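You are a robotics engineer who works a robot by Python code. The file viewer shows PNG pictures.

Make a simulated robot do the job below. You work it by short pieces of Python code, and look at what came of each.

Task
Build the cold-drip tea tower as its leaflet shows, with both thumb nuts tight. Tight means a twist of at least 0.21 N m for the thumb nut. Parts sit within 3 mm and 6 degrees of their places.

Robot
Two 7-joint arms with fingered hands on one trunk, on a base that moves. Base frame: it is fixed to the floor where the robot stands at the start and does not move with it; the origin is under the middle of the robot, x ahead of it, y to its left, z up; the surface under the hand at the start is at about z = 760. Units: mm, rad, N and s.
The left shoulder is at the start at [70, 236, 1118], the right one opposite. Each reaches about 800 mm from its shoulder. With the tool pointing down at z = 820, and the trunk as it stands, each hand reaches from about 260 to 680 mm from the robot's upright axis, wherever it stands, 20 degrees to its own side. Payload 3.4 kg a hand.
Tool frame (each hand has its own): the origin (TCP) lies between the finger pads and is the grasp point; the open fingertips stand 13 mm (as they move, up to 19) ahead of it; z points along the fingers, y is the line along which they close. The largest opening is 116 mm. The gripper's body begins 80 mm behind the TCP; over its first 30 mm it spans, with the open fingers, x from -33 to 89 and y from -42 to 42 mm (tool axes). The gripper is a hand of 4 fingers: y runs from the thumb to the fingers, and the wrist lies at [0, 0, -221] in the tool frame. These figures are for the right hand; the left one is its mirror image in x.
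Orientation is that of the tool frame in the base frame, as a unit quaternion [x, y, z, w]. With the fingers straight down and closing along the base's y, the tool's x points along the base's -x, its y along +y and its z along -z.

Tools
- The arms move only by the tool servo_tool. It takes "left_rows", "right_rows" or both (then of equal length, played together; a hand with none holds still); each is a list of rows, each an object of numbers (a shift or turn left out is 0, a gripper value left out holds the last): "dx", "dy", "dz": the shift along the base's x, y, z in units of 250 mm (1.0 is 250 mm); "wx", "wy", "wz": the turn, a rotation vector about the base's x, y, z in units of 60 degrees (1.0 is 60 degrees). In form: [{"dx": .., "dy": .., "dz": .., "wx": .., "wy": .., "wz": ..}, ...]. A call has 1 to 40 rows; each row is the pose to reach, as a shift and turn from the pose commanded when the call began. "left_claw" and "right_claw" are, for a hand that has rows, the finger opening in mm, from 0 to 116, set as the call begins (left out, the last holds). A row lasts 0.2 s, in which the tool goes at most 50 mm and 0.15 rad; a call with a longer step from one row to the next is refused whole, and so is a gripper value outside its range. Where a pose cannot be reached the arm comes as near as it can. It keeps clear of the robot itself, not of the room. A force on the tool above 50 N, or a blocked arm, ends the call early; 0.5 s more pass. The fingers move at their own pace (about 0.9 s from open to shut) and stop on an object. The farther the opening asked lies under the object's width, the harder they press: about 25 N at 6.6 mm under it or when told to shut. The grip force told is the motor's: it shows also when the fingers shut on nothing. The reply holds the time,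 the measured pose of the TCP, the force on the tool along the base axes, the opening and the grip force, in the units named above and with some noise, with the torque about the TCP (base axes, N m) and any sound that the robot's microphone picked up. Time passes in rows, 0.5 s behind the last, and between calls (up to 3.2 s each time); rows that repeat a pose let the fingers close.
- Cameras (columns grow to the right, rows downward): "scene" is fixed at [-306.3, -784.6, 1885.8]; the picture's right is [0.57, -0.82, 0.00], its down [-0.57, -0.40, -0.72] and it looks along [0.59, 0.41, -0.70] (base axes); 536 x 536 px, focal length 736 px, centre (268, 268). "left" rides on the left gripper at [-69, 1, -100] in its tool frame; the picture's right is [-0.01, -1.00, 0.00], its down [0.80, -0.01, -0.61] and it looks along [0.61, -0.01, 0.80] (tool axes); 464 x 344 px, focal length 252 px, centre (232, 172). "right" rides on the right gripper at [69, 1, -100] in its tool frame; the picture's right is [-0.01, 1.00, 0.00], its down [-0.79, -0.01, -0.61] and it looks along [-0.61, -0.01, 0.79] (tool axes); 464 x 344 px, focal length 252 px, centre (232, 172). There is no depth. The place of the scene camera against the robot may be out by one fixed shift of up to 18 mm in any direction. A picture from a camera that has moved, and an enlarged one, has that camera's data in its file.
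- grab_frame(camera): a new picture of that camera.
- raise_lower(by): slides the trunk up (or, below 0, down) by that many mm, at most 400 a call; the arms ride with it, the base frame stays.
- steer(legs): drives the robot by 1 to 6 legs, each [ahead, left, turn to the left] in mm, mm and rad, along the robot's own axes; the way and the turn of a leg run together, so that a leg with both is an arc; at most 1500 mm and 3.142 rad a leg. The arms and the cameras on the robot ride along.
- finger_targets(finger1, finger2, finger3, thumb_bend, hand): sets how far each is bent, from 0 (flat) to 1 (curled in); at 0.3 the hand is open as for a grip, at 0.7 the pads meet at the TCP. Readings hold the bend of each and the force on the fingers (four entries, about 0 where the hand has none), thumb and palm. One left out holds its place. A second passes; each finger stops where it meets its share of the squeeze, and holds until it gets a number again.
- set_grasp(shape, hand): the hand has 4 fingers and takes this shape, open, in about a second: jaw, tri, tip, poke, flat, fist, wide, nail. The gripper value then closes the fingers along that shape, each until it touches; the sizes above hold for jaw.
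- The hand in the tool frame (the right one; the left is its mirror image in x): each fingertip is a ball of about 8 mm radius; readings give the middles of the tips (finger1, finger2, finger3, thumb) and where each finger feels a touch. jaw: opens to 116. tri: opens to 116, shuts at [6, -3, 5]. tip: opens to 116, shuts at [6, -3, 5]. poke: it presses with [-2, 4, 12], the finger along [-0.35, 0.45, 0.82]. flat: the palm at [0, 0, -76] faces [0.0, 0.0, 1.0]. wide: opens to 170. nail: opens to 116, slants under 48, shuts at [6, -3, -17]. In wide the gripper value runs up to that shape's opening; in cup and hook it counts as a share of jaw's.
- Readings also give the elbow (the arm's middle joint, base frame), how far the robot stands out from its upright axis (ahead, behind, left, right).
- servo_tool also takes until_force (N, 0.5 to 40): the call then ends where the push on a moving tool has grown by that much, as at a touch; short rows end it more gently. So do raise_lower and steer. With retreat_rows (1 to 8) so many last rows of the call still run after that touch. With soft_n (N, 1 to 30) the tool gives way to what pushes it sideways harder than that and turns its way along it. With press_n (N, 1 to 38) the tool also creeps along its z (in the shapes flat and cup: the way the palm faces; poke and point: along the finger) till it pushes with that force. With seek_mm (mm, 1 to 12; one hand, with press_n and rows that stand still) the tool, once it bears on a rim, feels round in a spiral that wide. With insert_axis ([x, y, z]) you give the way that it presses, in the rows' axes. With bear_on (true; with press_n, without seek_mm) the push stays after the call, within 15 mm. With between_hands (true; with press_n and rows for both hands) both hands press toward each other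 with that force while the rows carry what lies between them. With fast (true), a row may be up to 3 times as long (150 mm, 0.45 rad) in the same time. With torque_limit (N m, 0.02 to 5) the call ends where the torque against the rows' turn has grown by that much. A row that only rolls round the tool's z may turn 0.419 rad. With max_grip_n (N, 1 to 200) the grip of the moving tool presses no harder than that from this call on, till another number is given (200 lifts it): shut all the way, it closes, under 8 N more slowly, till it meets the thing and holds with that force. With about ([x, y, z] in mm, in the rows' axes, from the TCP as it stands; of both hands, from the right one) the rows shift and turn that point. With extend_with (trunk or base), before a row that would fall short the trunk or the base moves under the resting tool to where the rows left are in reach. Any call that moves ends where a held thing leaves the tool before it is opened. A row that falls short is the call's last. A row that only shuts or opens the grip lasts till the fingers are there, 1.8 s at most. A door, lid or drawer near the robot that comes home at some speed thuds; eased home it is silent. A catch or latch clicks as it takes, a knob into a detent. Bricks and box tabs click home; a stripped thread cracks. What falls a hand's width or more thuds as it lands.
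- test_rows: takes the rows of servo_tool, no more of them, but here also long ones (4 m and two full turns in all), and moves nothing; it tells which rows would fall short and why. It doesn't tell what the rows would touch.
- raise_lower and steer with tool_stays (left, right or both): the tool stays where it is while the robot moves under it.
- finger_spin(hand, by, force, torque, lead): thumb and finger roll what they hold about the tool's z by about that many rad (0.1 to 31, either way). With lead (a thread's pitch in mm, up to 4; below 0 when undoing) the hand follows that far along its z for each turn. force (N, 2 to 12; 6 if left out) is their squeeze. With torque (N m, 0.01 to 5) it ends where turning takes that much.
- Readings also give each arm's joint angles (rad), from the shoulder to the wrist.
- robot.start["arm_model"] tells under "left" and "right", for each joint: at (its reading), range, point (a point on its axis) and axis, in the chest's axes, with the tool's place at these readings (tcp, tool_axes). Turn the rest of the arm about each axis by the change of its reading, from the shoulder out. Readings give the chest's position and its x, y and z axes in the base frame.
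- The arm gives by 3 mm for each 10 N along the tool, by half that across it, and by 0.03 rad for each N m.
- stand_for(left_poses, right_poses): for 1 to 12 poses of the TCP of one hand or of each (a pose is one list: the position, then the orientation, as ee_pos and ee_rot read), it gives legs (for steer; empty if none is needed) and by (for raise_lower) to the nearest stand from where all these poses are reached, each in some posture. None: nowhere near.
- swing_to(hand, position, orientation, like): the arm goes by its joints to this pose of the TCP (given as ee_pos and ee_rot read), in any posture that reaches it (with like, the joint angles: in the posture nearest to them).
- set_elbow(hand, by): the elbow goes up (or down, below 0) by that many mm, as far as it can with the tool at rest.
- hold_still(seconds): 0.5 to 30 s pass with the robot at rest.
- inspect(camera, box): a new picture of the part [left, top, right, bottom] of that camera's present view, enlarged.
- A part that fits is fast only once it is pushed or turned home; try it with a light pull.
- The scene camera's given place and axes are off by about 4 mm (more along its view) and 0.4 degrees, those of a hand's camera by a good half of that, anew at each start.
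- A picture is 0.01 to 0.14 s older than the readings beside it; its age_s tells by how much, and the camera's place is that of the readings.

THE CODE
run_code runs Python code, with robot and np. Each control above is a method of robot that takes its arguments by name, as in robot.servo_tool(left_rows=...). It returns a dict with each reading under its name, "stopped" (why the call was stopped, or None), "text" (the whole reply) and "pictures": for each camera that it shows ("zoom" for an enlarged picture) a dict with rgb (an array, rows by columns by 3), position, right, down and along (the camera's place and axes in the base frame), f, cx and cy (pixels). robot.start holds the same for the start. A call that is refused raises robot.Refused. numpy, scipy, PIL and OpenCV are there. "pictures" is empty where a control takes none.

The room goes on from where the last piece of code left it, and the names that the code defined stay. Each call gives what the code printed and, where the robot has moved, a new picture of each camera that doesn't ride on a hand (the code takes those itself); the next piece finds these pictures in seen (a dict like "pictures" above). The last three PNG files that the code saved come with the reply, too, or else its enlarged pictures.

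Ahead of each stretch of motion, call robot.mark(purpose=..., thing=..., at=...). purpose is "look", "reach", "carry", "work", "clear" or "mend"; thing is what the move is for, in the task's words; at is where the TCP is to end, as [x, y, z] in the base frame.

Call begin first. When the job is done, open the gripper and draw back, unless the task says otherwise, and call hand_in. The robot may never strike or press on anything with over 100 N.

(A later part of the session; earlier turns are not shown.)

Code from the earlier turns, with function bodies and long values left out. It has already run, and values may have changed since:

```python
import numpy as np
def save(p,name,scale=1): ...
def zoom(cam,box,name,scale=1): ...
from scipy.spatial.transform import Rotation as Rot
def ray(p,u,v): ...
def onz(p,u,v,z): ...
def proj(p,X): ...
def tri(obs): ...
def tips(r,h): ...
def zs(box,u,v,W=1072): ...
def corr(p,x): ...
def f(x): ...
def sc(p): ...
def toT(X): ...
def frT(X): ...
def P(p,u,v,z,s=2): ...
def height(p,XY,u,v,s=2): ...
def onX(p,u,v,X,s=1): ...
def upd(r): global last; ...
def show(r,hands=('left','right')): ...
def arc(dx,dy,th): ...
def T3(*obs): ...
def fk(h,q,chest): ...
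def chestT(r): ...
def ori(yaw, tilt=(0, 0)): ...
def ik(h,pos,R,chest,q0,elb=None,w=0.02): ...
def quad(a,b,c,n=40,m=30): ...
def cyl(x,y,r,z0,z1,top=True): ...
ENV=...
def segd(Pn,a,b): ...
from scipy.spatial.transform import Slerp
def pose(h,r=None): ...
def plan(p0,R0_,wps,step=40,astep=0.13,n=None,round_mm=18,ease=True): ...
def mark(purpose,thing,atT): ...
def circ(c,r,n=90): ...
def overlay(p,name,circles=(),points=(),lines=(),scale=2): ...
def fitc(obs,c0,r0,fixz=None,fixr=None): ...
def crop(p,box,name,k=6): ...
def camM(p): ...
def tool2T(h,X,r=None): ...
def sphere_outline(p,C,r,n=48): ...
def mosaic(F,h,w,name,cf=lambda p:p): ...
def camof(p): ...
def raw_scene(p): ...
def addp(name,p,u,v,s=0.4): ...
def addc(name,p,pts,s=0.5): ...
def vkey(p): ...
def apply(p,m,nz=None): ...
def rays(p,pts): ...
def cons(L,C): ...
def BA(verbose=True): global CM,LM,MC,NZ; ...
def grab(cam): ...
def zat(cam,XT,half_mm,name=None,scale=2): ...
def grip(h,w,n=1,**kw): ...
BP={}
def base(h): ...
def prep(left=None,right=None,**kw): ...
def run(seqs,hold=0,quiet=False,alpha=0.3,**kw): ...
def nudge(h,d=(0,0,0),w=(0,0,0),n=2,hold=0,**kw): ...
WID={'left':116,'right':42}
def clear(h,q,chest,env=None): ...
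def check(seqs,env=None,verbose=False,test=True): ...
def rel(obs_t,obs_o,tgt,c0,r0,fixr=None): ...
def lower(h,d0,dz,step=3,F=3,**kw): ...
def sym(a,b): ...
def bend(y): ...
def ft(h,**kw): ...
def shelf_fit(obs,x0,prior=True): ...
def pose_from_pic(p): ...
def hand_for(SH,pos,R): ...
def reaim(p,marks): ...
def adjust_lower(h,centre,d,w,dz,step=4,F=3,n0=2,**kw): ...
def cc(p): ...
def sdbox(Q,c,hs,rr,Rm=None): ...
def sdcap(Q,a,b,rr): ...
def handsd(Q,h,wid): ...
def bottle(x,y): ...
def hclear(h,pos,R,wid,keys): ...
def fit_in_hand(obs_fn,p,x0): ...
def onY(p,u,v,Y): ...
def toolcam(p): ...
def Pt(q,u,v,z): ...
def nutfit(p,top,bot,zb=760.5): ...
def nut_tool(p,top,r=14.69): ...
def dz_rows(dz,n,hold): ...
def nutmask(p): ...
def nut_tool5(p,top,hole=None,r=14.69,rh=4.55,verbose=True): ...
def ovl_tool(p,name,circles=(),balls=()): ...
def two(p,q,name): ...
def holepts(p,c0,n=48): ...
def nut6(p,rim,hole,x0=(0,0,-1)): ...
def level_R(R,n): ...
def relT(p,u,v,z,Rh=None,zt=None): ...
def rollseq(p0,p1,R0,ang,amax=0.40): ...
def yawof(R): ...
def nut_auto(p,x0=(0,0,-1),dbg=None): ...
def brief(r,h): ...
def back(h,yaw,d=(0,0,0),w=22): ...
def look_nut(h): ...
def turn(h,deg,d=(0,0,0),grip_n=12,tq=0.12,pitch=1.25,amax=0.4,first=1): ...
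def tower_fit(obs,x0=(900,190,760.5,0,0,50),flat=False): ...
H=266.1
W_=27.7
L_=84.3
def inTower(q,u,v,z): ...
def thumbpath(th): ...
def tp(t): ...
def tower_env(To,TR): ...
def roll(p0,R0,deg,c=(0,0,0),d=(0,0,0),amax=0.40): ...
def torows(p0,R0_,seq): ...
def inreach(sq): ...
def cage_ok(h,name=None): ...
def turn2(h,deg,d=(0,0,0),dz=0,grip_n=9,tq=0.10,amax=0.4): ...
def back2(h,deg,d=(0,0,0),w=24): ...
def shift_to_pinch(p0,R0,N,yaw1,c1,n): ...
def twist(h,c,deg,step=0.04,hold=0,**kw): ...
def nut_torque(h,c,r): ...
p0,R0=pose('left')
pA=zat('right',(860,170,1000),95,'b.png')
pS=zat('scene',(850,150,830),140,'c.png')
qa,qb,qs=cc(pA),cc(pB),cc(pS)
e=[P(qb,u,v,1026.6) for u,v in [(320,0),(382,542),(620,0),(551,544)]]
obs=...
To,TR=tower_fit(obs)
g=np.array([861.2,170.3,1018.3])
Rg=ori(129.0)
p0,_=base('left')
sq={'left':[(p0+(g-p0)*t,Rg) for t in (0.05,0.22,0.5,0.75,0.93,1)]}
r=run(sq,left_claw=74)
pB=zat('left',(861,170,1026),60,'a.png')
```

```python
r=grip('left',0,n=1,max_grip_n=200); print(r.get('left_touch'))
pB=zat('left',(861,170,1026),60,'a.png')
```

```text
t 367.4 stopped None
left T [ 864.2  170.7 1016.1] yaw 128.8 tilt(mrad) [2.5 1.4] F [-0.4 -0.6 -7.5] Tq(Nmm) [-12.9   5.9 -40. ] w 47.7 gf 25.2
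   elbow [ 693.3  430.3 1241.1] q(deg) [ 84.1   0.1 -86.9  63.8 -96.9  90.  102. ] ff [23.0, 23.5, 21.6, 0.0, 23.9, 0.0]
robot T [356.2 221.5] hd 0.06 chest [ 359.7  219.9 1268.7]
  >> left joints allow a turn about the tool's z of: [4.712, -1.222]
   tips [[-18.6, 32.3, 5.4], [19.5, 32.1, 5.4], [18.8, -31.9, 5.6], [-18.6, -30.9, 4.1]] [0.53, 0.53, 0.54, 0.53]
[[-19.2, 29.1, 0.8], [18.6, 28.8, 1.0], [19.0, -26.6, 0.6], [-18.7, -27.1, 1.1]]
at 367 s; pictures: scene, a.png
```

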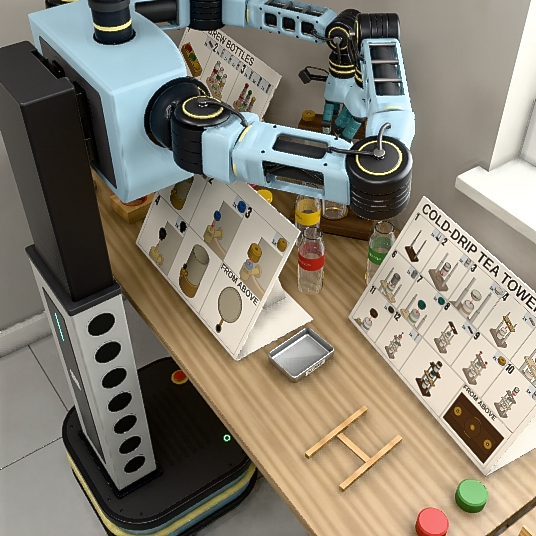

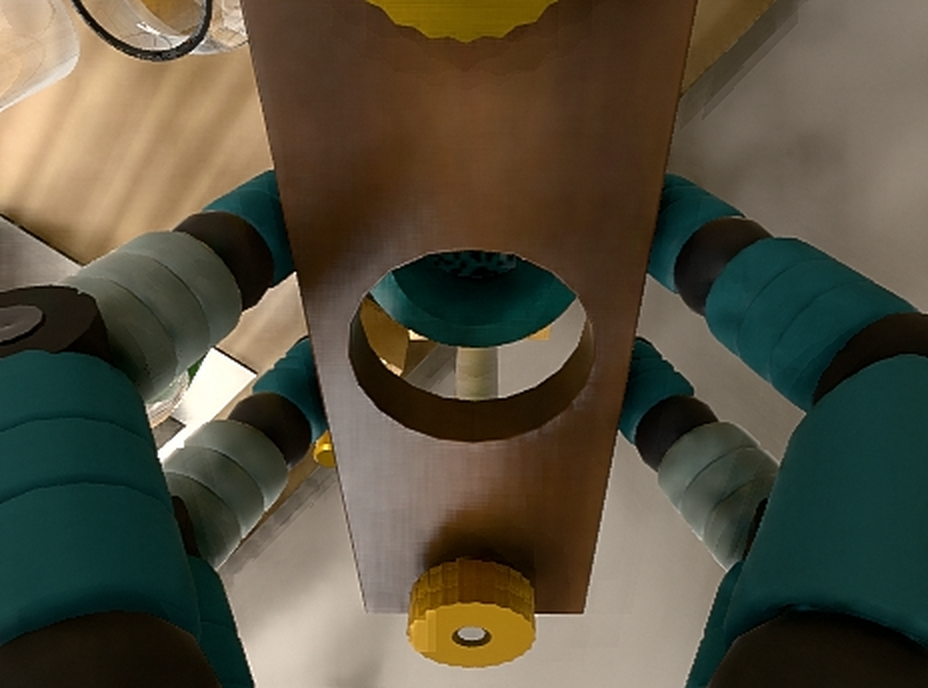

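```python
p0,R0=base('left'); print(p0)
sq={'left':[(p0+[0,0,z],R0) for z in (1.5,3.5,6,8.5,11,13,14,14,14)]}
r=run(sq,alpha=0); BP['left']=sq['left'][-1]; print(toT(r['left_mean force']),r['left_fingertips'])
pB=zat('left',(861,170,1033),60,'a.png'); pS=zat('scene',(850,150,830),140,'c.png'); pA=zat('right',(860,170,960),150,'b.png')
```

```text
[ 861.5  170.4 1018.3]
t 370.1 stopped None
left T [ 861.7  172.4 1033.1] yaw 128.8 tilt(mrad) [ 1.9 -0.5] F [  0.2   0.4 -21.5] Tq(Nmm) [ 28.1  10.5 -10. ] w 48.2 gf 25.1
   elbow [ 696.   433.  1249.8] q(deg) [ 85.8   0.6 -85.9  64.7 -95.9  91.7 102.6] ff [23.5, 24.5, 23.2, 0.0, 24.4, 0.0]
robot T [356.2 221.5] hd 0.06 chest [ 359.4  220.4 1268.8]
  >> left joints allow a turn about the tool's z of: [4.712, -1.222]
[  0.1  -0.1 -21.8] [[-18.6, 32.3, 5.4], [19.5, 32.1, 5.4], [18.8, -31.9, 5.6], [-18.6, -30.9, 4.1]]
at 370 s; pictures: scene, a.png, c.png, b.png
```

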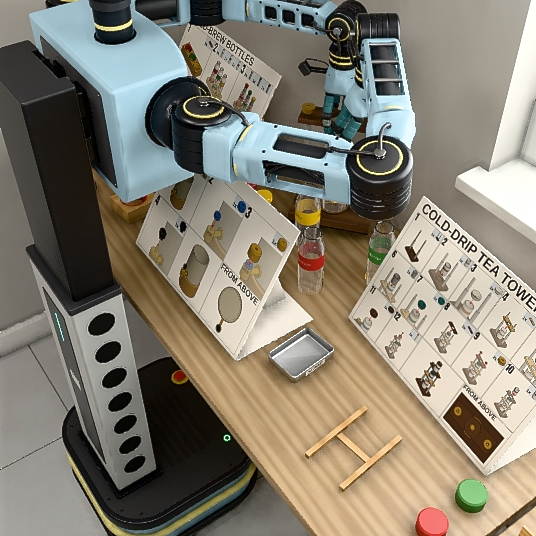

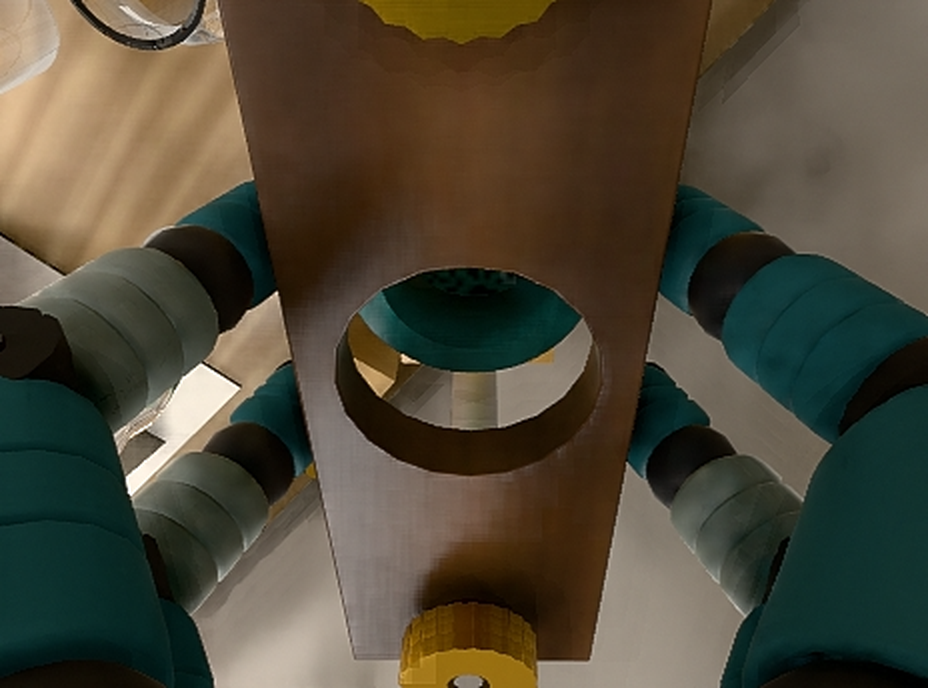

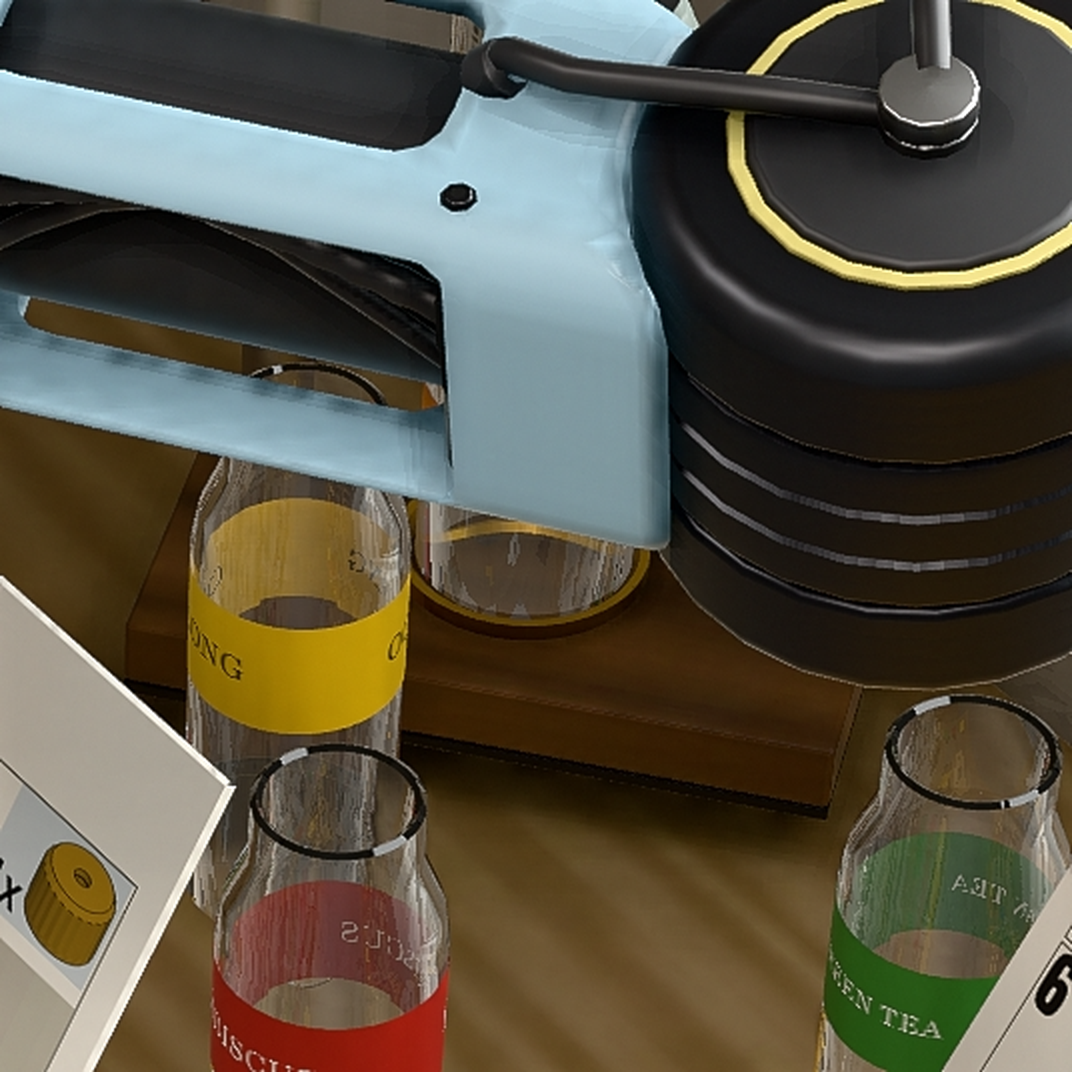

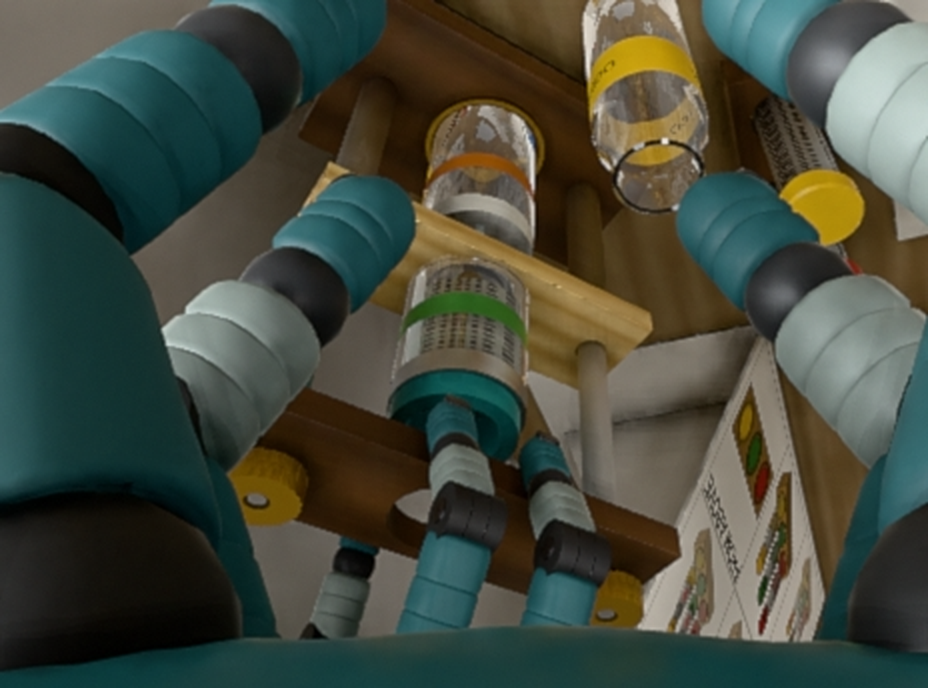

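```python
mark('mend','tea tower',(893,220.8,1016))
p0,R0=base('left'); pm,Rm=pose('left'); p1=np.array([893.0,220.8,1023.5])+[0.3,0.5,0]; R1=ori(89.9); sl=Slerp([0,1],Rot.concatenate([R0,R1])); n=16
seq=[]
for i in range(1,n+1):
    u=i/n; s=3*u*u-2*u**3; p=p0+(p1-p0)*s; p[2]=p0[2]+(p1[2]-p0[2])*max(0,(u-0.45)/0.55)**1.3; seq.append((p,sl(s)))
sq={'left':seq}; assert inreach(sq)
r=run(sq,alpha=0); BP['left']=seq[-1]
if not r['stopped'] and toT(r['left_wrist_force'])[2]<-18:
    r=lower('left',(0,0),12,step=1.5,F=10)
pS=zat('scene',(870,190,830),150,'c.png'); pA=zat('right',(890,215,930),170,'b.png')
```

```text
t 373.8 stopped None
left T [ 894.8  223.2 1023.7] yaw 89.9 tilt(mrad) [-4.4  0.6] F [  0.1  -0.4 -22.5] Tq(Nmm) [ 50.1 -77.4  30. ] w 47.5 gf 25.2
   elbow [ 697.   464.  1248.2] q(deg) [ 85.5   6.5 -86.8  63.3 -95.1  90.2  56.4] ff [23.7, 24.2, 23.0, 0.0, 24.2, 0.0]
robot T [356.2 221.5] hd 0.06 chest [ 359.7  220.8 1268.8]
  >> left joints allow a turn about the tool's z of: [3.84, -2.094]
t 375.6 stopped None
left T [ 891.4  225.5 1015. ] yaw 89.9 tilt(mrad) [-2.8 -0.5] F [ -1.1   2.7 -12.7] Tq(Nmm) [ 17.4 -46.9   0. ] w 47.6 gf 25.4
   elbow [ 693.6  462.4 1248.5] q(deg) [ 84.7   6.5 -87.2  63.2 -95.6  89.4  56.3] ff [23.2, 23.6, 21.6, 0.1, 23.0, 0.1]
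robot T [356.2 221.5] hd 0.06 chest [ 356.4  222.1 1268.6]
  >> left joints allow a turn about the tool's z of: [3.84, -2.094]
at 376 s; pictures: scene, c.png, b.png
```

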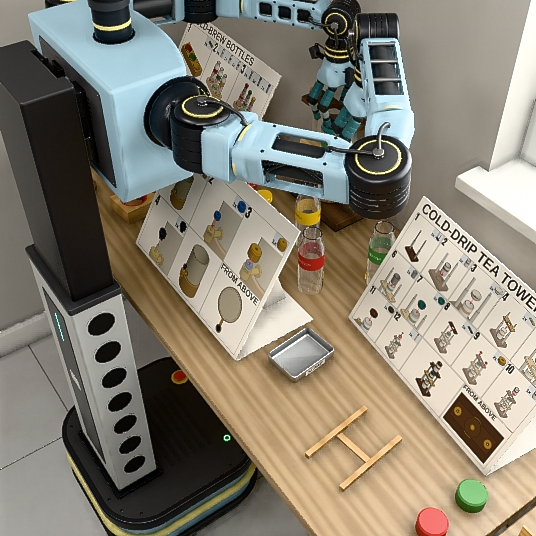

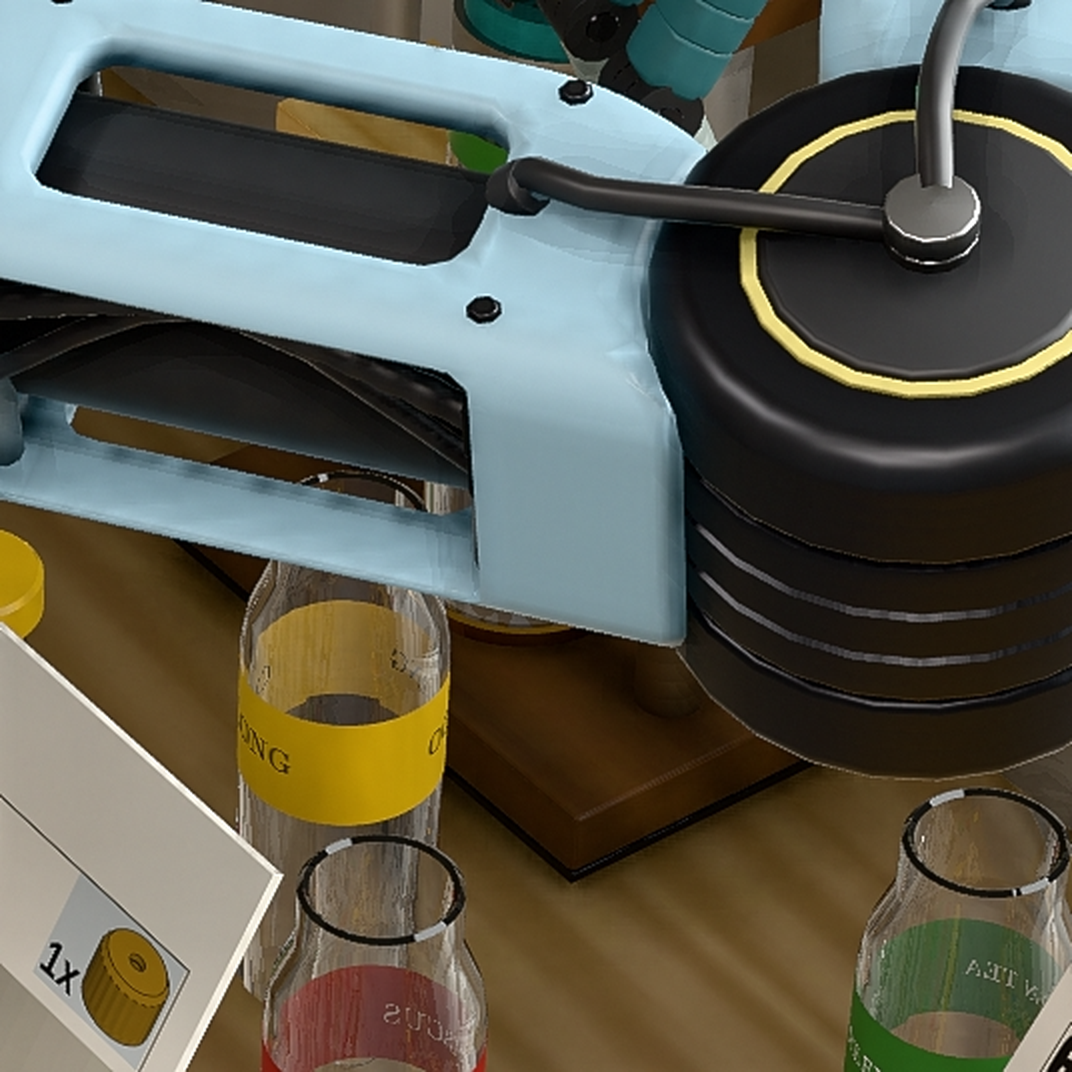

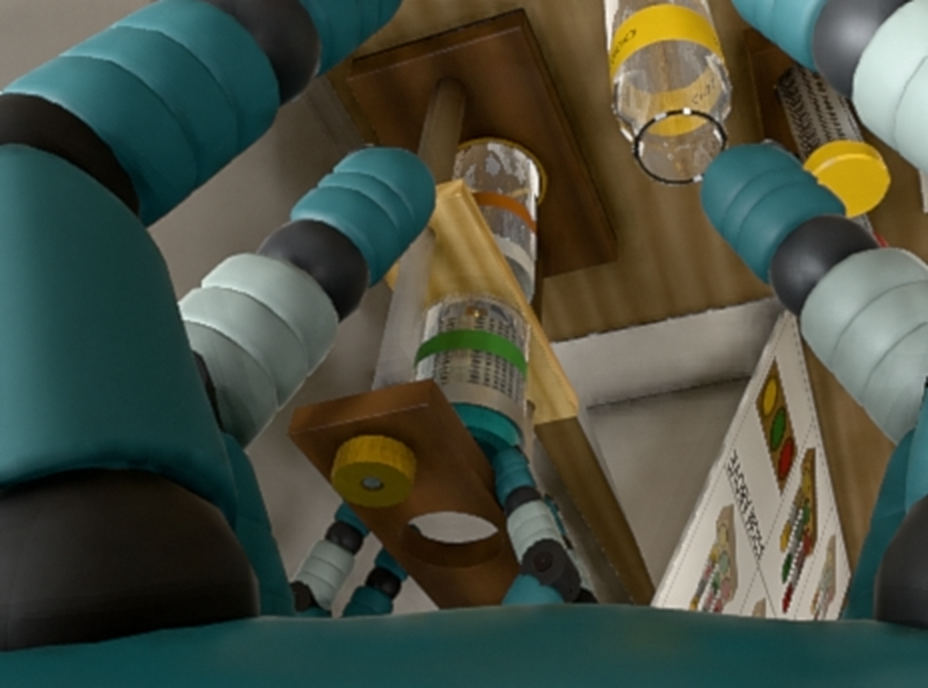

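```python
p0,R0=base('left')
r=run({'left':[(p0+[0,0.5*t,-3.6*t],R0) for t in (0.3,0.6,0.85,1,1,1)]},alpha=0); print(toT(r['left_mean force']))
if abs(toT(r['left_mean force'])[2])<7:
    r=upd(robot.servo_tool(left_rows=[{}]*2,left_claw=76)); BP.clear(); show(r,('left',)); print(r['left_fingertips'])
pB=zat('left',(893,221,1026),60,'a.png'); pA=zat('right',(890,215,930),170,'b.png')
```

```text
t 376.9 stopped None
left T [ 894.2  224.1 1012. ] yaw 89.9 tilt(mrad) [-8.4 -1.5] F [-2.2  1.7 -9.2] Tq(Nmm) [ 4.8 44.5 10. ] w 45.9 gf 24.7
   elbow [ 696.   462.1 1246. ] q(deg) [ 84.4   6.3 -87.4  62.5 -95.6  89.1  55.8] ff [22.9, 23.1, 22.0, 0.0, 22.1, 0.0]
robot T [356.2 221.5] hd 0.06 chest [ 356.7  221.2 1267.9]
  >> left joints allow a turn about the tool's z of: [3.84, -2.094]
[-1.4  1.8 -7.6]
at 377 s; pictures: scene, a.png, b.png
```

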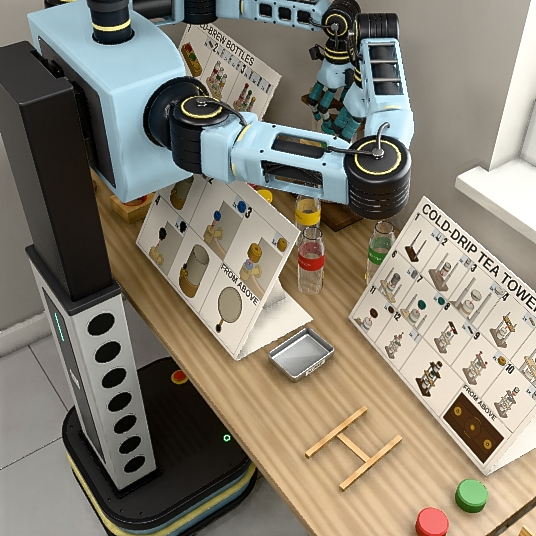

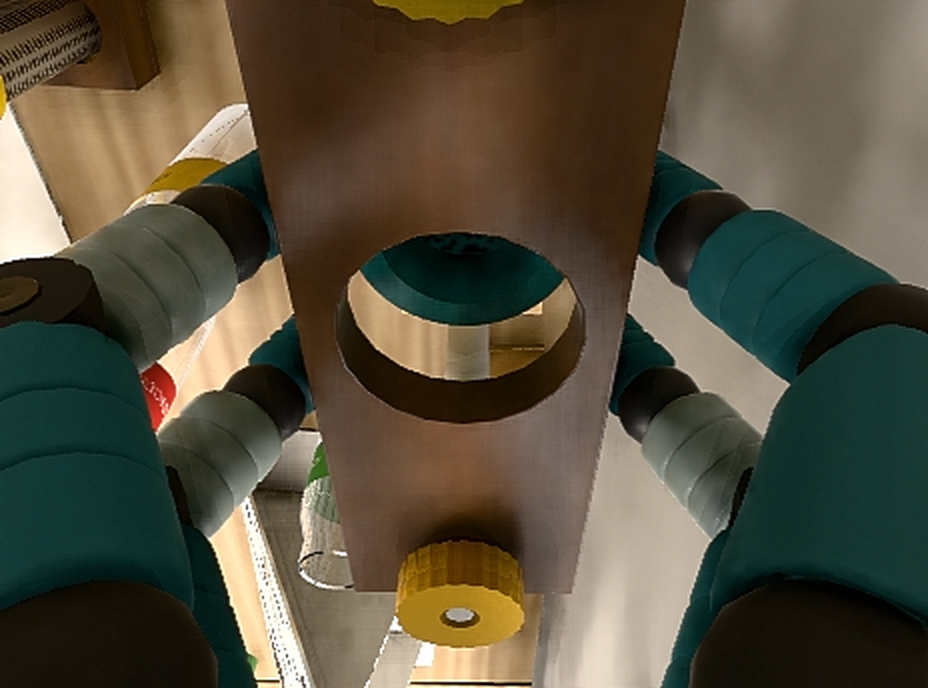

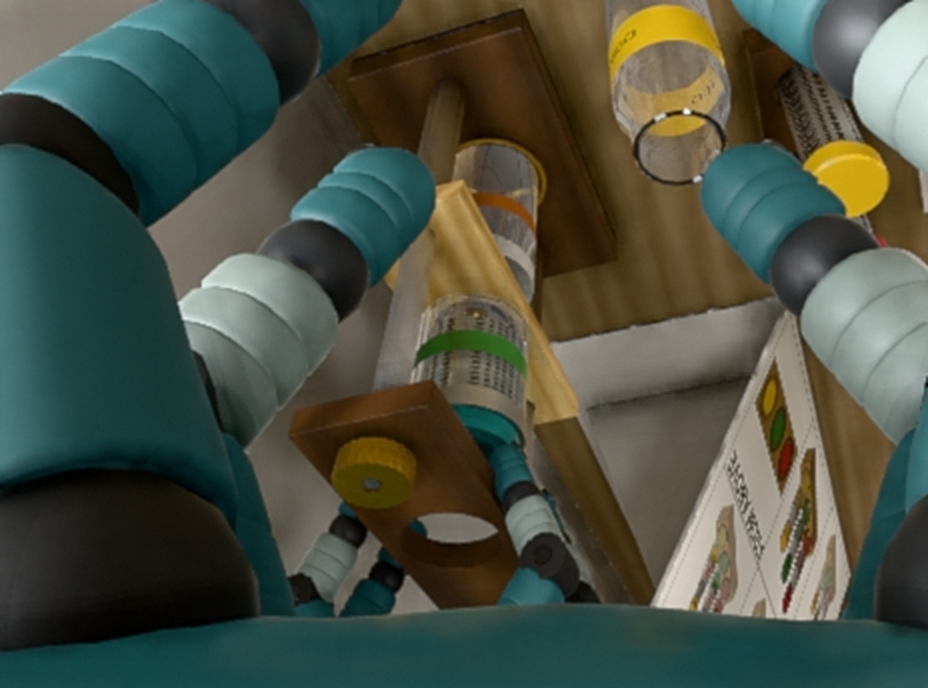

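```python
mark('clear','tea tower',(893,224,1075))
r=upd(robot.servo_tool(left_rows=[{}]*2,left_claw=78)); BP.clear(); show(r,('left',)); print(r['left_fingertips'])
pB=zat('left',(893,221,1026),60,'a.png')
qb=cc(pB)
```

```text
t 380.3 stopped None
left T [ 894.1  224.3 1014.4] yaw 89.8 tilt(mrad) [-1.8 -6.1] F [ 0.3 -0.2 -0.2] Tq(Nmm) [-3.5  9.4 10. ] w 77.3 gf 0.0
   elbow [ 696.   462.1 1246. ] q(deg) [ 84.4   6.5 -87.3  62.5 -95.6  89.   55.6] ff [0.1, 0.0, 0.0, 0.0, 0.0, 0.1]
robot T [356.2 221.5] hd 0.06 chest [ 356.2  221.2 1268.4]
  >> left joints allow a turn about the tool's z of: [3.84, -2.094]
[[-19.1, 46.3, 4.7], [19.3, 47.3, 3.9], [19.3, -47.0, 4.9], [-18.4, -47.0, 4.4]]
at 380 s; pictures: scene, a.png
```

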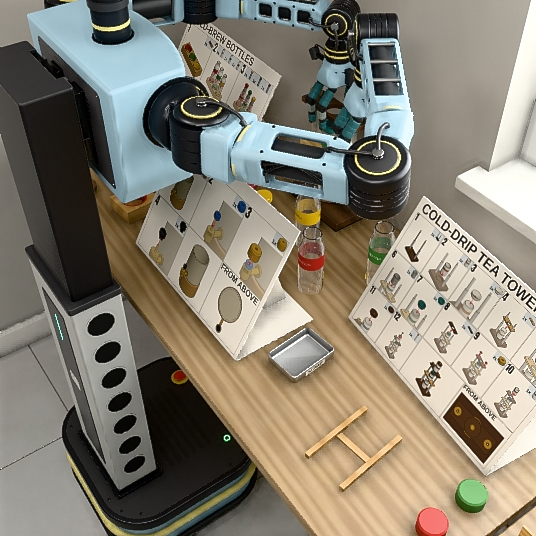

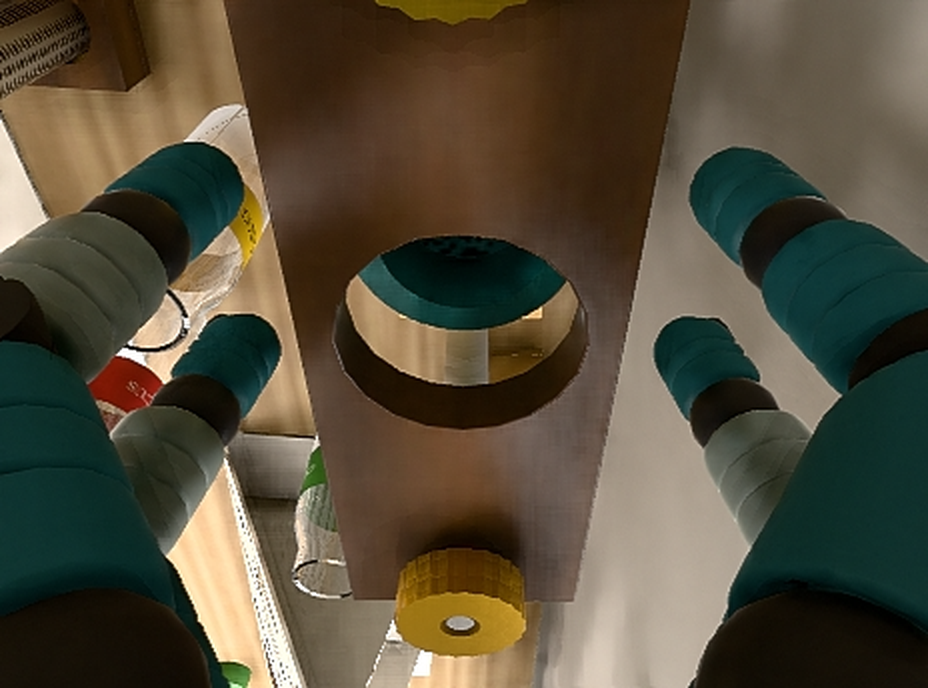

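```python
qa=cc(pA)
hx=fitc([(qb,[(333,332),(588,332),(462,235),(462,428)])],(893,221,1026.6),21.3,fixz=1026.6)
NRc,e=T3((qb,460,623),(qa,372,484)); print(NRc,e,P(qb,460,623,1041.6),P(qb,354,600,1026.6),P(qb,574,601,1026.6))
NRc=np.array([*P(qb,460,623,1041.6)[:2],1042.3])
To=np.array([hx[0],hx[1],760.5]); TR=Rot.identity(); ENV['posts']=tower_env(To,TR)
pl0,Rl0=pose('left'); Rp=ori(122); ph=NRc-Rp.apply([-19,0,0])+[0,0,20]; print(ph)
WID['left']=78; WID['right']=42
sl_=plan(pl0,Rl0,[(pl0+[0,0,60],Rl0),((860,300,1105),ori(100)),((780,420,1115),ori(122))],step=35,round_mm=10)
pr0,Rr0=base('right'); sr_=plan(pr0,Rr0,[(ph+[-25,-25,35],ori(115)),(ph,Rp)],step=32,round_mm=10)
n=len(sr_)+4; sq={'left':sl_+[sl_[-1]]*(n-len(sl_)),'right':[(pr0,Rr0)]*4+sr_}; print(len(sl_),len(sr_))
print([round(np.linalg.norm((a[0]-b[0])[:2])) for a,b in zip(sq['left'],sq['right'])])
check(sq)
```

```text
circle [892.4, 222.43, 1026.6, 21.64] rms 0.14
[ 891.7  155.6 1041.6] [0.3 0.3] [ 892.   155.3 1041.6] [ 864.6  136.6 1026.6] [ 920.5  136.8 1026.6]
[ 902.1  139.2 1062.3]
11 10
[278, 278, 288, 307, 316, 313, 314, 319, 327, 330, 324, 314, 308, 306]
left 14 rows; min clear [((9, 'f-191', 'posts'), 0, np.float64(0.0)), ((25, 'f-191', 'posts'), 1, np.float64(0.0)), ((31, 'kn19-1', 'wall'), 2, np.float64(0.0))] max err 0.0 end q [ 91.  54. -78. 114. -85. 101.  92.] elbow [ 608.  664. 1276.]
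right 14 rows; min clear [((16, 'kn19-1', 'wall'), 13, np.float64(0.0)), ((20, 'kn19-1', 'wall'), 12, np.float64(0.0)), ((29, 'kn19-1', 'wall'), 11, np.float64(0.0))] max err 0.0 end q [ 87.  20. -82.  72. -95.  96.  20.] elbow [ 694.  -82. 1256.]
test: ['every row is in reach']
at 380 s; pictures: scene
```

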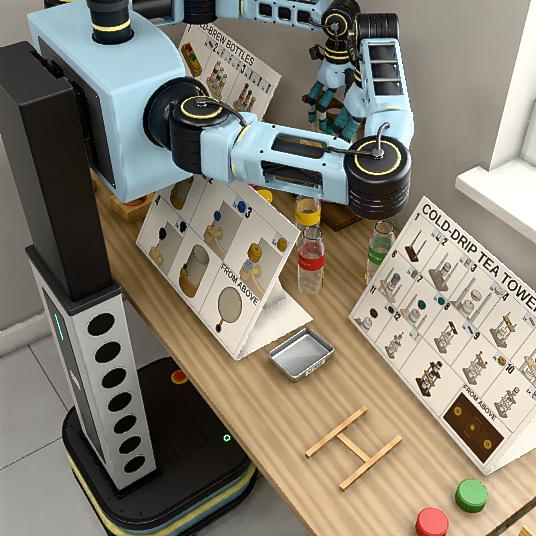

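```python
mark('reach','right thumb nut',ph-[0,0,20])
r=run(sq,right_claw=42); print(r['right_fingertips'])
pr=zat('right',NRc,30,'b.png'); x,fr=nut_auto(pr,(-19,0,20)); print(x,fr,tool2T('right',x))
pS=zat('scene',(850,190,850),150,'c.png')
```

```text
t 384.4 stopped None
left T [ 780.4  420.5 1108.6] yaw 122.3 tilt(mrad) [0.7 8.2] F [ 0.4  0.  -0.6] Tq(Nmm) [-4.6 41.  40. ] w 77.0 gf 0.1
   elbow [ 604.2  664.8 1273.4] q(deg) [ 89.7  54.  -78.1 114.7 -85.7 101.   93. ] ff [0.0, 0.0, 0.0, 0.0, 0.0, 0.0]
right T [ 901.1  141.9 1063.4] yaw 121.7 tilt(mrad) [ 0.6 -4.4] F [-0.6  0.2 -0.7] Tq(Nmm) [  7.  -18.7 -10. ] w 40.9 gf 0.2
   elbow [ 690.9  -79.6 1255. ] q(deg) [ 86.5  20.2 -81.3  72.9 -95.6  96.1  20.6] ff [0.0, 0.0, 0.0, 0.0, 0.1, 0.0]
robot T [356.2 221.5] hd 0.06 chest [ 356.9  222.5 1268.8]
  >> left joints allow a turn about the tool's z of: [4.538, -1.396]
  >> right joints allow a turn about the tool's z of: [2.618, -3.316]
[[19.2, 29.2, 4.8], [-19.4, 29.0, 4.6], [-19.0, -29.3, 4.8], [18.5, -28.6, 4.7]]
[ 14.5  -4.7 -21.4] 0.14414414414414414 [ 912.6  132.1 1084.8]
at 384 s; pictures: scene, b.png, c.png
```

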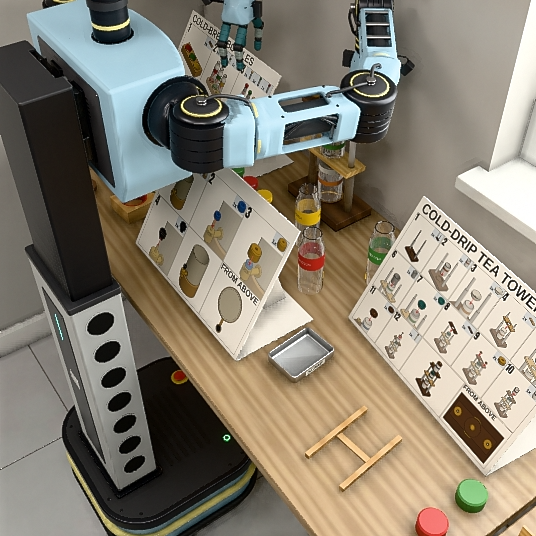

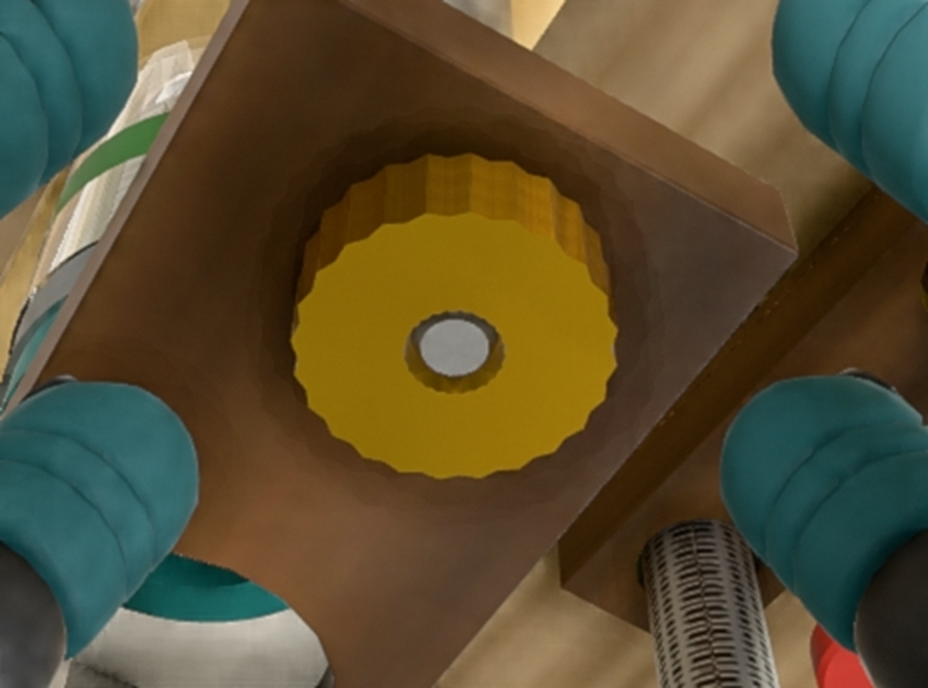

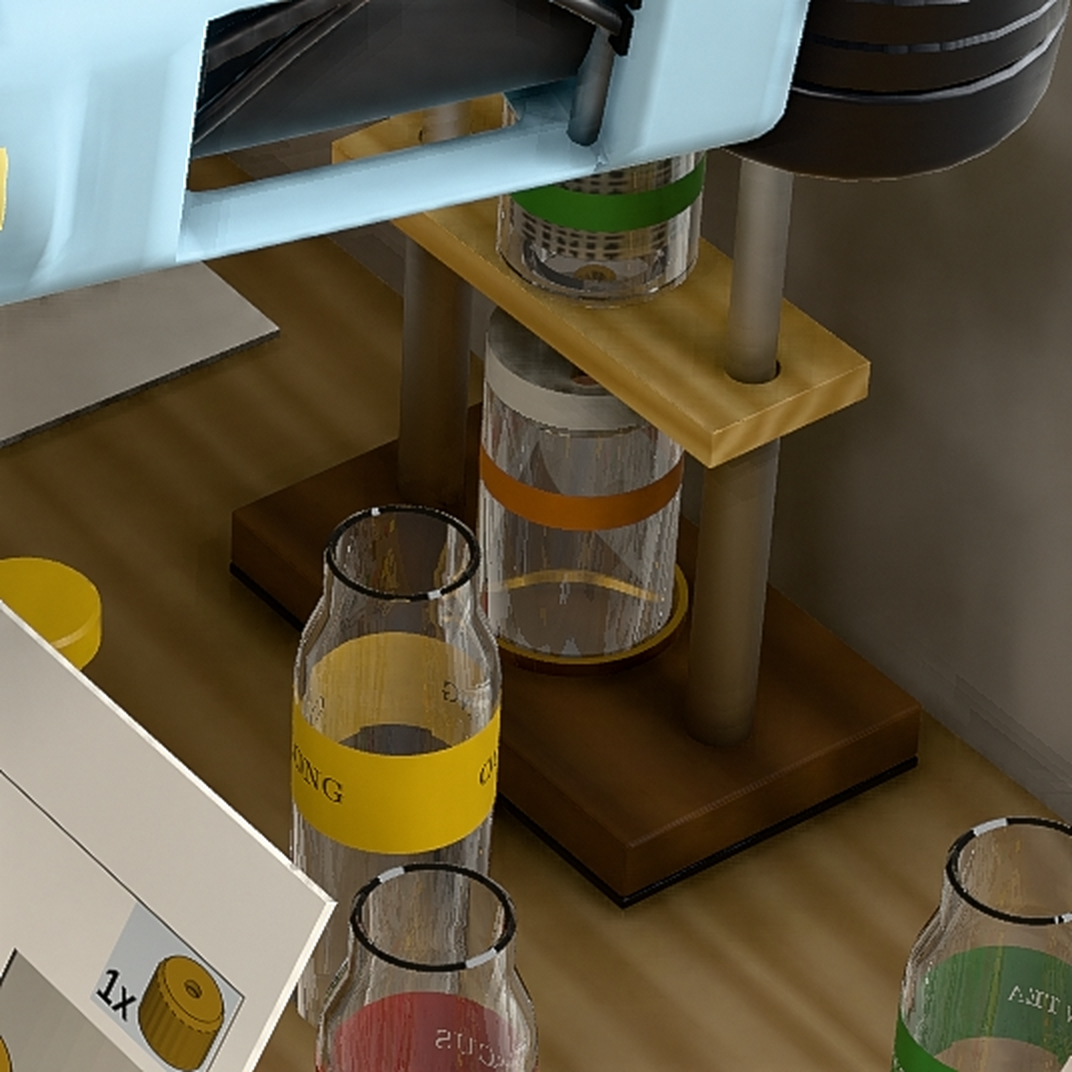

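```python
cr,nr=nut6(pr,[(469,211),(513,222),(552,239),(585,264),(606,294),(618,328),(616,361),(606,392),(587,421),(558,446),(521,467),(481,478),(441,478),(401,471),(363,457),(331,434),(307,408),(293,376),(290,344),(297,310),(316,275),(346,246),(385,223),(427,212)],[],(-17,0,20))
c2=pose('right')[1].inv().apply(relT(pr,455,352,1042.3)); print(c2)
d=pose('right')[1].apply(0.5*(cr+c2)-[-18.3,0.3,-0.2]); print(d)
pm=pose('right')[0]; tgt=pm+d; print(tgt)
sq=prep(right=[(tgt+[0,0,10],Rp),(tgt,Rp)],step=8,round_mm=2)
r=run(sq,right_claw=36); print(r['right_fingertips'])
pr=zat('right',tool2T('right',(-19,0,0)),26,'b.png'); print(nut_auto(pr,(-19,0,0)))
```

```text
right top [-17.01, -0.32, 20.27] axis deg [0.9, -1.4] phase 5.6 rh 4.41 rms 1.6 px
[-17.5  -0.3  21. ]
[  1.1  -0.7 -20.8]
[ 902.1  141.2 1042.6]
t 385.8 stopped None
right T [ 903.   140.9 1043.7] yaw 122.2 tilt(mrad) [-1.3 -3.8] F [-0.1 -0.1  0. ] Tq(Nmm) [-10.5  28.1  10. ] w 34.8 gf 0.0
   elbow [ 691.   -80.3 1249.7] q(deg) [ 84.8  20.  -82.3  72.4 -96.7  94.3  19.8] ff [0.0, 0.0, 0.0, 0.0, 0.0, 0.0]
robot T [356.2 221.5] hd 0.06 chest [ 357.   222.6 1268.8]
  >> right joints allow a turn about the tool's z of: [2.618, -3.316]
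[[18.7, 25.9, 5.6], [-18.7, 26.0, 4.9], [-19.2, -27.0, 5.0], [18.4, -26.0, 5.4]]
(array([-16.5,   1. ,   0.6]), 0.43086816720257237)
at 386 s; pictures: scene, b.png
```

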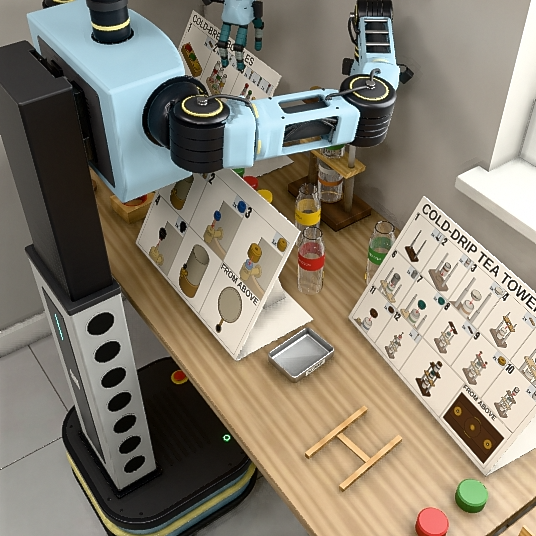

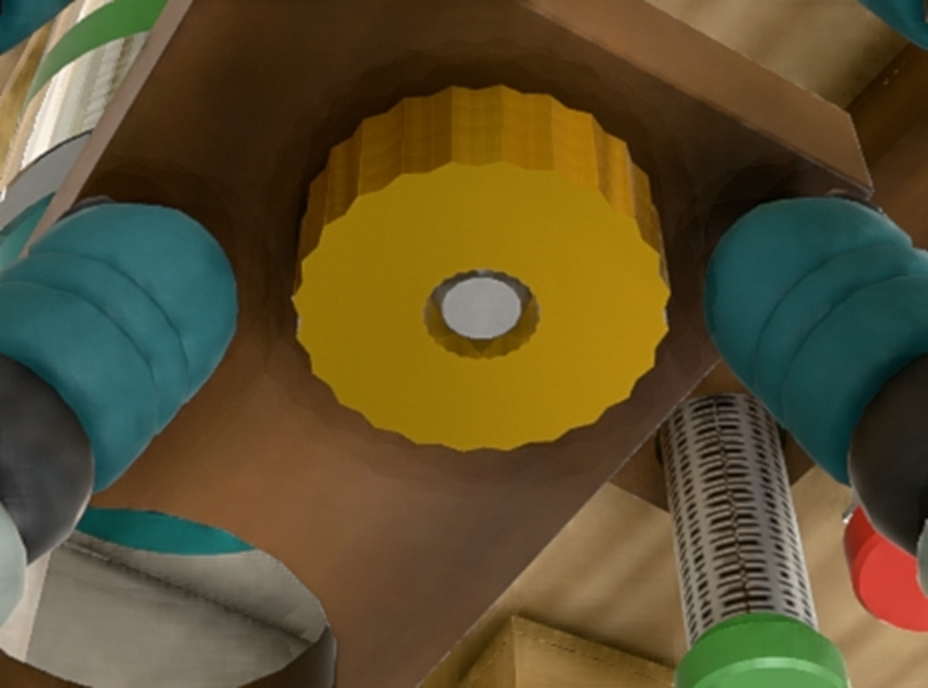

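```python
cr,nr=nut6(pr,[(501,161),(553,169),(597,189),(635,219),(658,255),(670,290),(668,327),(655,363),(633,393),(596,423),(553,443),(509,451),(465,450),(421,443),(378,428),(339,405),(313,373),(297,337),(292,299),(299,262),(322,225),(357,195),(401,174),(450,162)],[],(-17,0,0))
d=pose('right')[1].apply(cr-[-18.5,0.3,-0.3]); print(d)
r=nudge('right',d*0.8,n=2)
pr=zat('right',tool2T('right',(-19,0,0)),26,'a.png'); x,fr=nut_auto(pr,(-19,0,0)); print(x,fr)
```

```text
right top [-17.1, 0.97, 1.81] axis deg [-0.3, 0.2] phase 5.9 rh 4.41 rms 1.4 px
[ 0.2 -1.6 -2.1]
t 386.6 stopped None
right T [ 902.3  140.2 1041.7] yaw 122.2 tilt(mrad) [-1.3 -3.8] F [ 0.1 -0.6 -1. ] Tq(Nmm) [  9.4   3.5 -20. ] w 34.8 gf 0.2
   elbow [ 689.1  -79.6 1247.1] q(deg) [ 84.6  20.2 -82.4  72.5 -96.8  94.   19.7] ff [0.0, 0.0, 0.1, 0.1, 0.0, 0.0]
robot T [356.2 221.5] hd 0.06 chest [ 356.9  222.6 1268.8]
  >> right joints allow a turn about the tool's z of: [2.618, -3.316]
[-17.9   0.4  -1.9] 0.4050632911392405
at 387 s; pictures: scene, a.png
```

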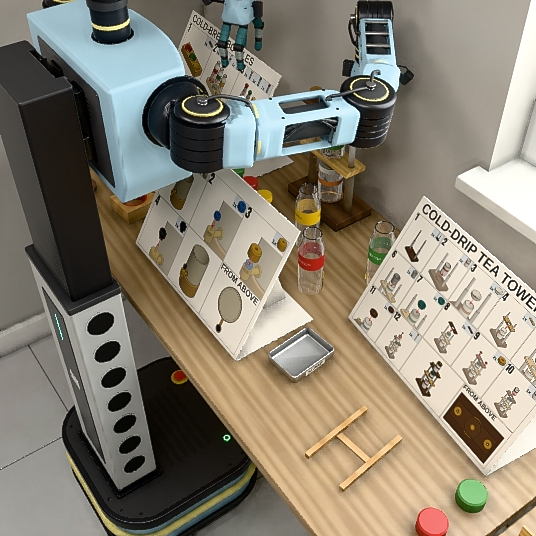

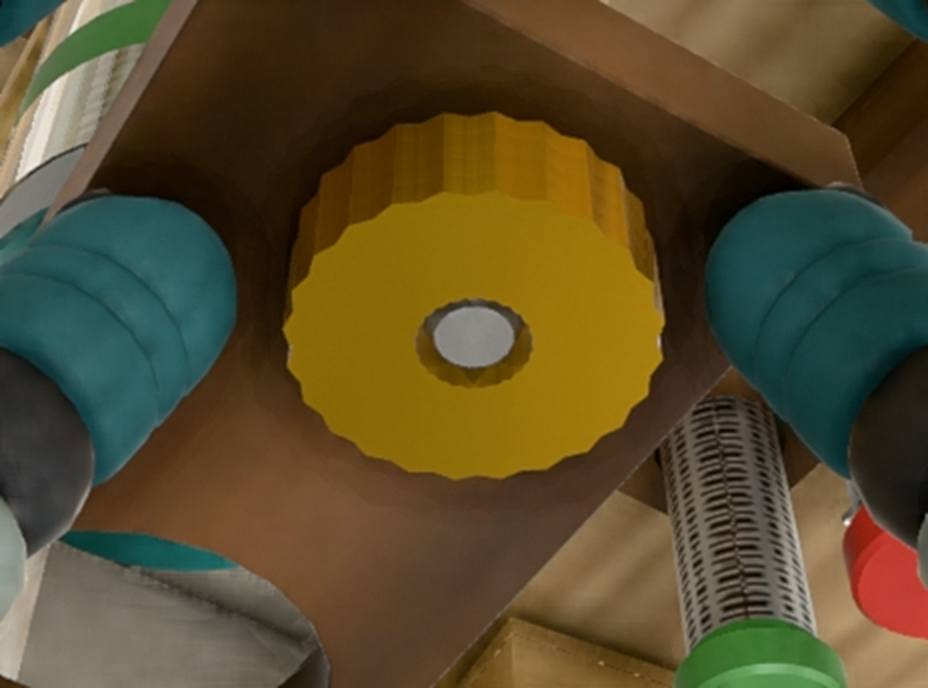

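```python
mark('work','right thumb nut',(892,137,1042))
r=grip('right',0,n=1,max_grip_n=200); print(r.get('right_touch'))
pr2=zat('right',tool2T('right',(-19,0,0)),26,'a.png')
ff=r['right_finger forces']; tips=np.array(r['right_fingertips'])
if min(ff[1],ff[2])>15 and np.linalg.norm(r['right_wrist_force'])<4 and abs(tips[1,1]+tips[2,1])<3:
    r=twist('right',(-18.8,0,4),36,step=0.05,torque_limit=0.28); print(nut_torque('right',(-18.8,0,4),r))
    pr3=zat('right',tool2T('right',(-19,0,0)),26,'b.png')
```

```text
t 388.5 stopped None
right T [ 902.4  140.  1041.2] yaw 122.2 tilt(mrad) [-1.3 -3.8] F [-1.7 -0.3 -1.1] Tq(Nmm) [-34.  -23.3 -70. ] w 4.2 gf 24.9
   elbow [ 689.1  -79.6 1247.1] q(deg) [ 84.5  20.2 -82.4  72.5 -96.9  93.9  19.7] ff [0.0, 21.3, 20.9, 0.0, 0.1, 0.0]
robot T [356.2 221.5] hd 0.06 chest [ 357.1  222.6 1268.8]
  >> right joints allow a turn about the tool's z of: [2.618, -3.316]
   tips [[18.6, 6.3, 3.9], [-19.1, 18.4, 3.6], [-19.4, -18.1, 3.9], [18.6, -2.8, 4.0]] [0.71, 0.63, 0.63, 0.7]
[None, [-18.3, 14.2, 4.1], [-18.6, -12.6, 3.5], None]
t 392.3 stopped stopped in row 11 (right hand): the torque grew by the amount asked; the commanded pose is now the measured one
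right T [ 894.9  137.7 1041.7] yaw 97.7 tilt(mrad) [-0.3 -4.5] F [ 0.9  0.1 -0.8] Tq(Nmm) [ -3.5   9.4 170. ] w 4.1 gf 24.9
   elbow [ 688.2  -89.5 1245. ] q(deg) [ 83.9  21.7 -81.6  75.5 -97.3  94.6  45.5] ff [0.0, 23.4, 24.0, 0.0, 0.0, 0.1]
robot T [356.2 221.5] hd 0.06 chest [ 357.4  222.4 1268.8]
  >> right joints allow a turn about the tool's z of: [2.269, -3.665]
  >> stopped in row 11 (right hand): the torque grew by the amount asked; the commanded pose is now the measured one
   tips [[18.6, 6.3, 3.9], [-19.1, 18.4, 3.6], [-19.4, -18.1, 3.9], [19.0, -1.5, 3.7]] [None, [-19.4, 14.1, 4.0], [-18.3, -12.9, 4.1], None]
(np.float64(187.31641799696376), np.float64(169.99999999999997), array([ 0.9,  0.1, -0.8]))
at 392 s; pictures: scene, a.png, b.png
```

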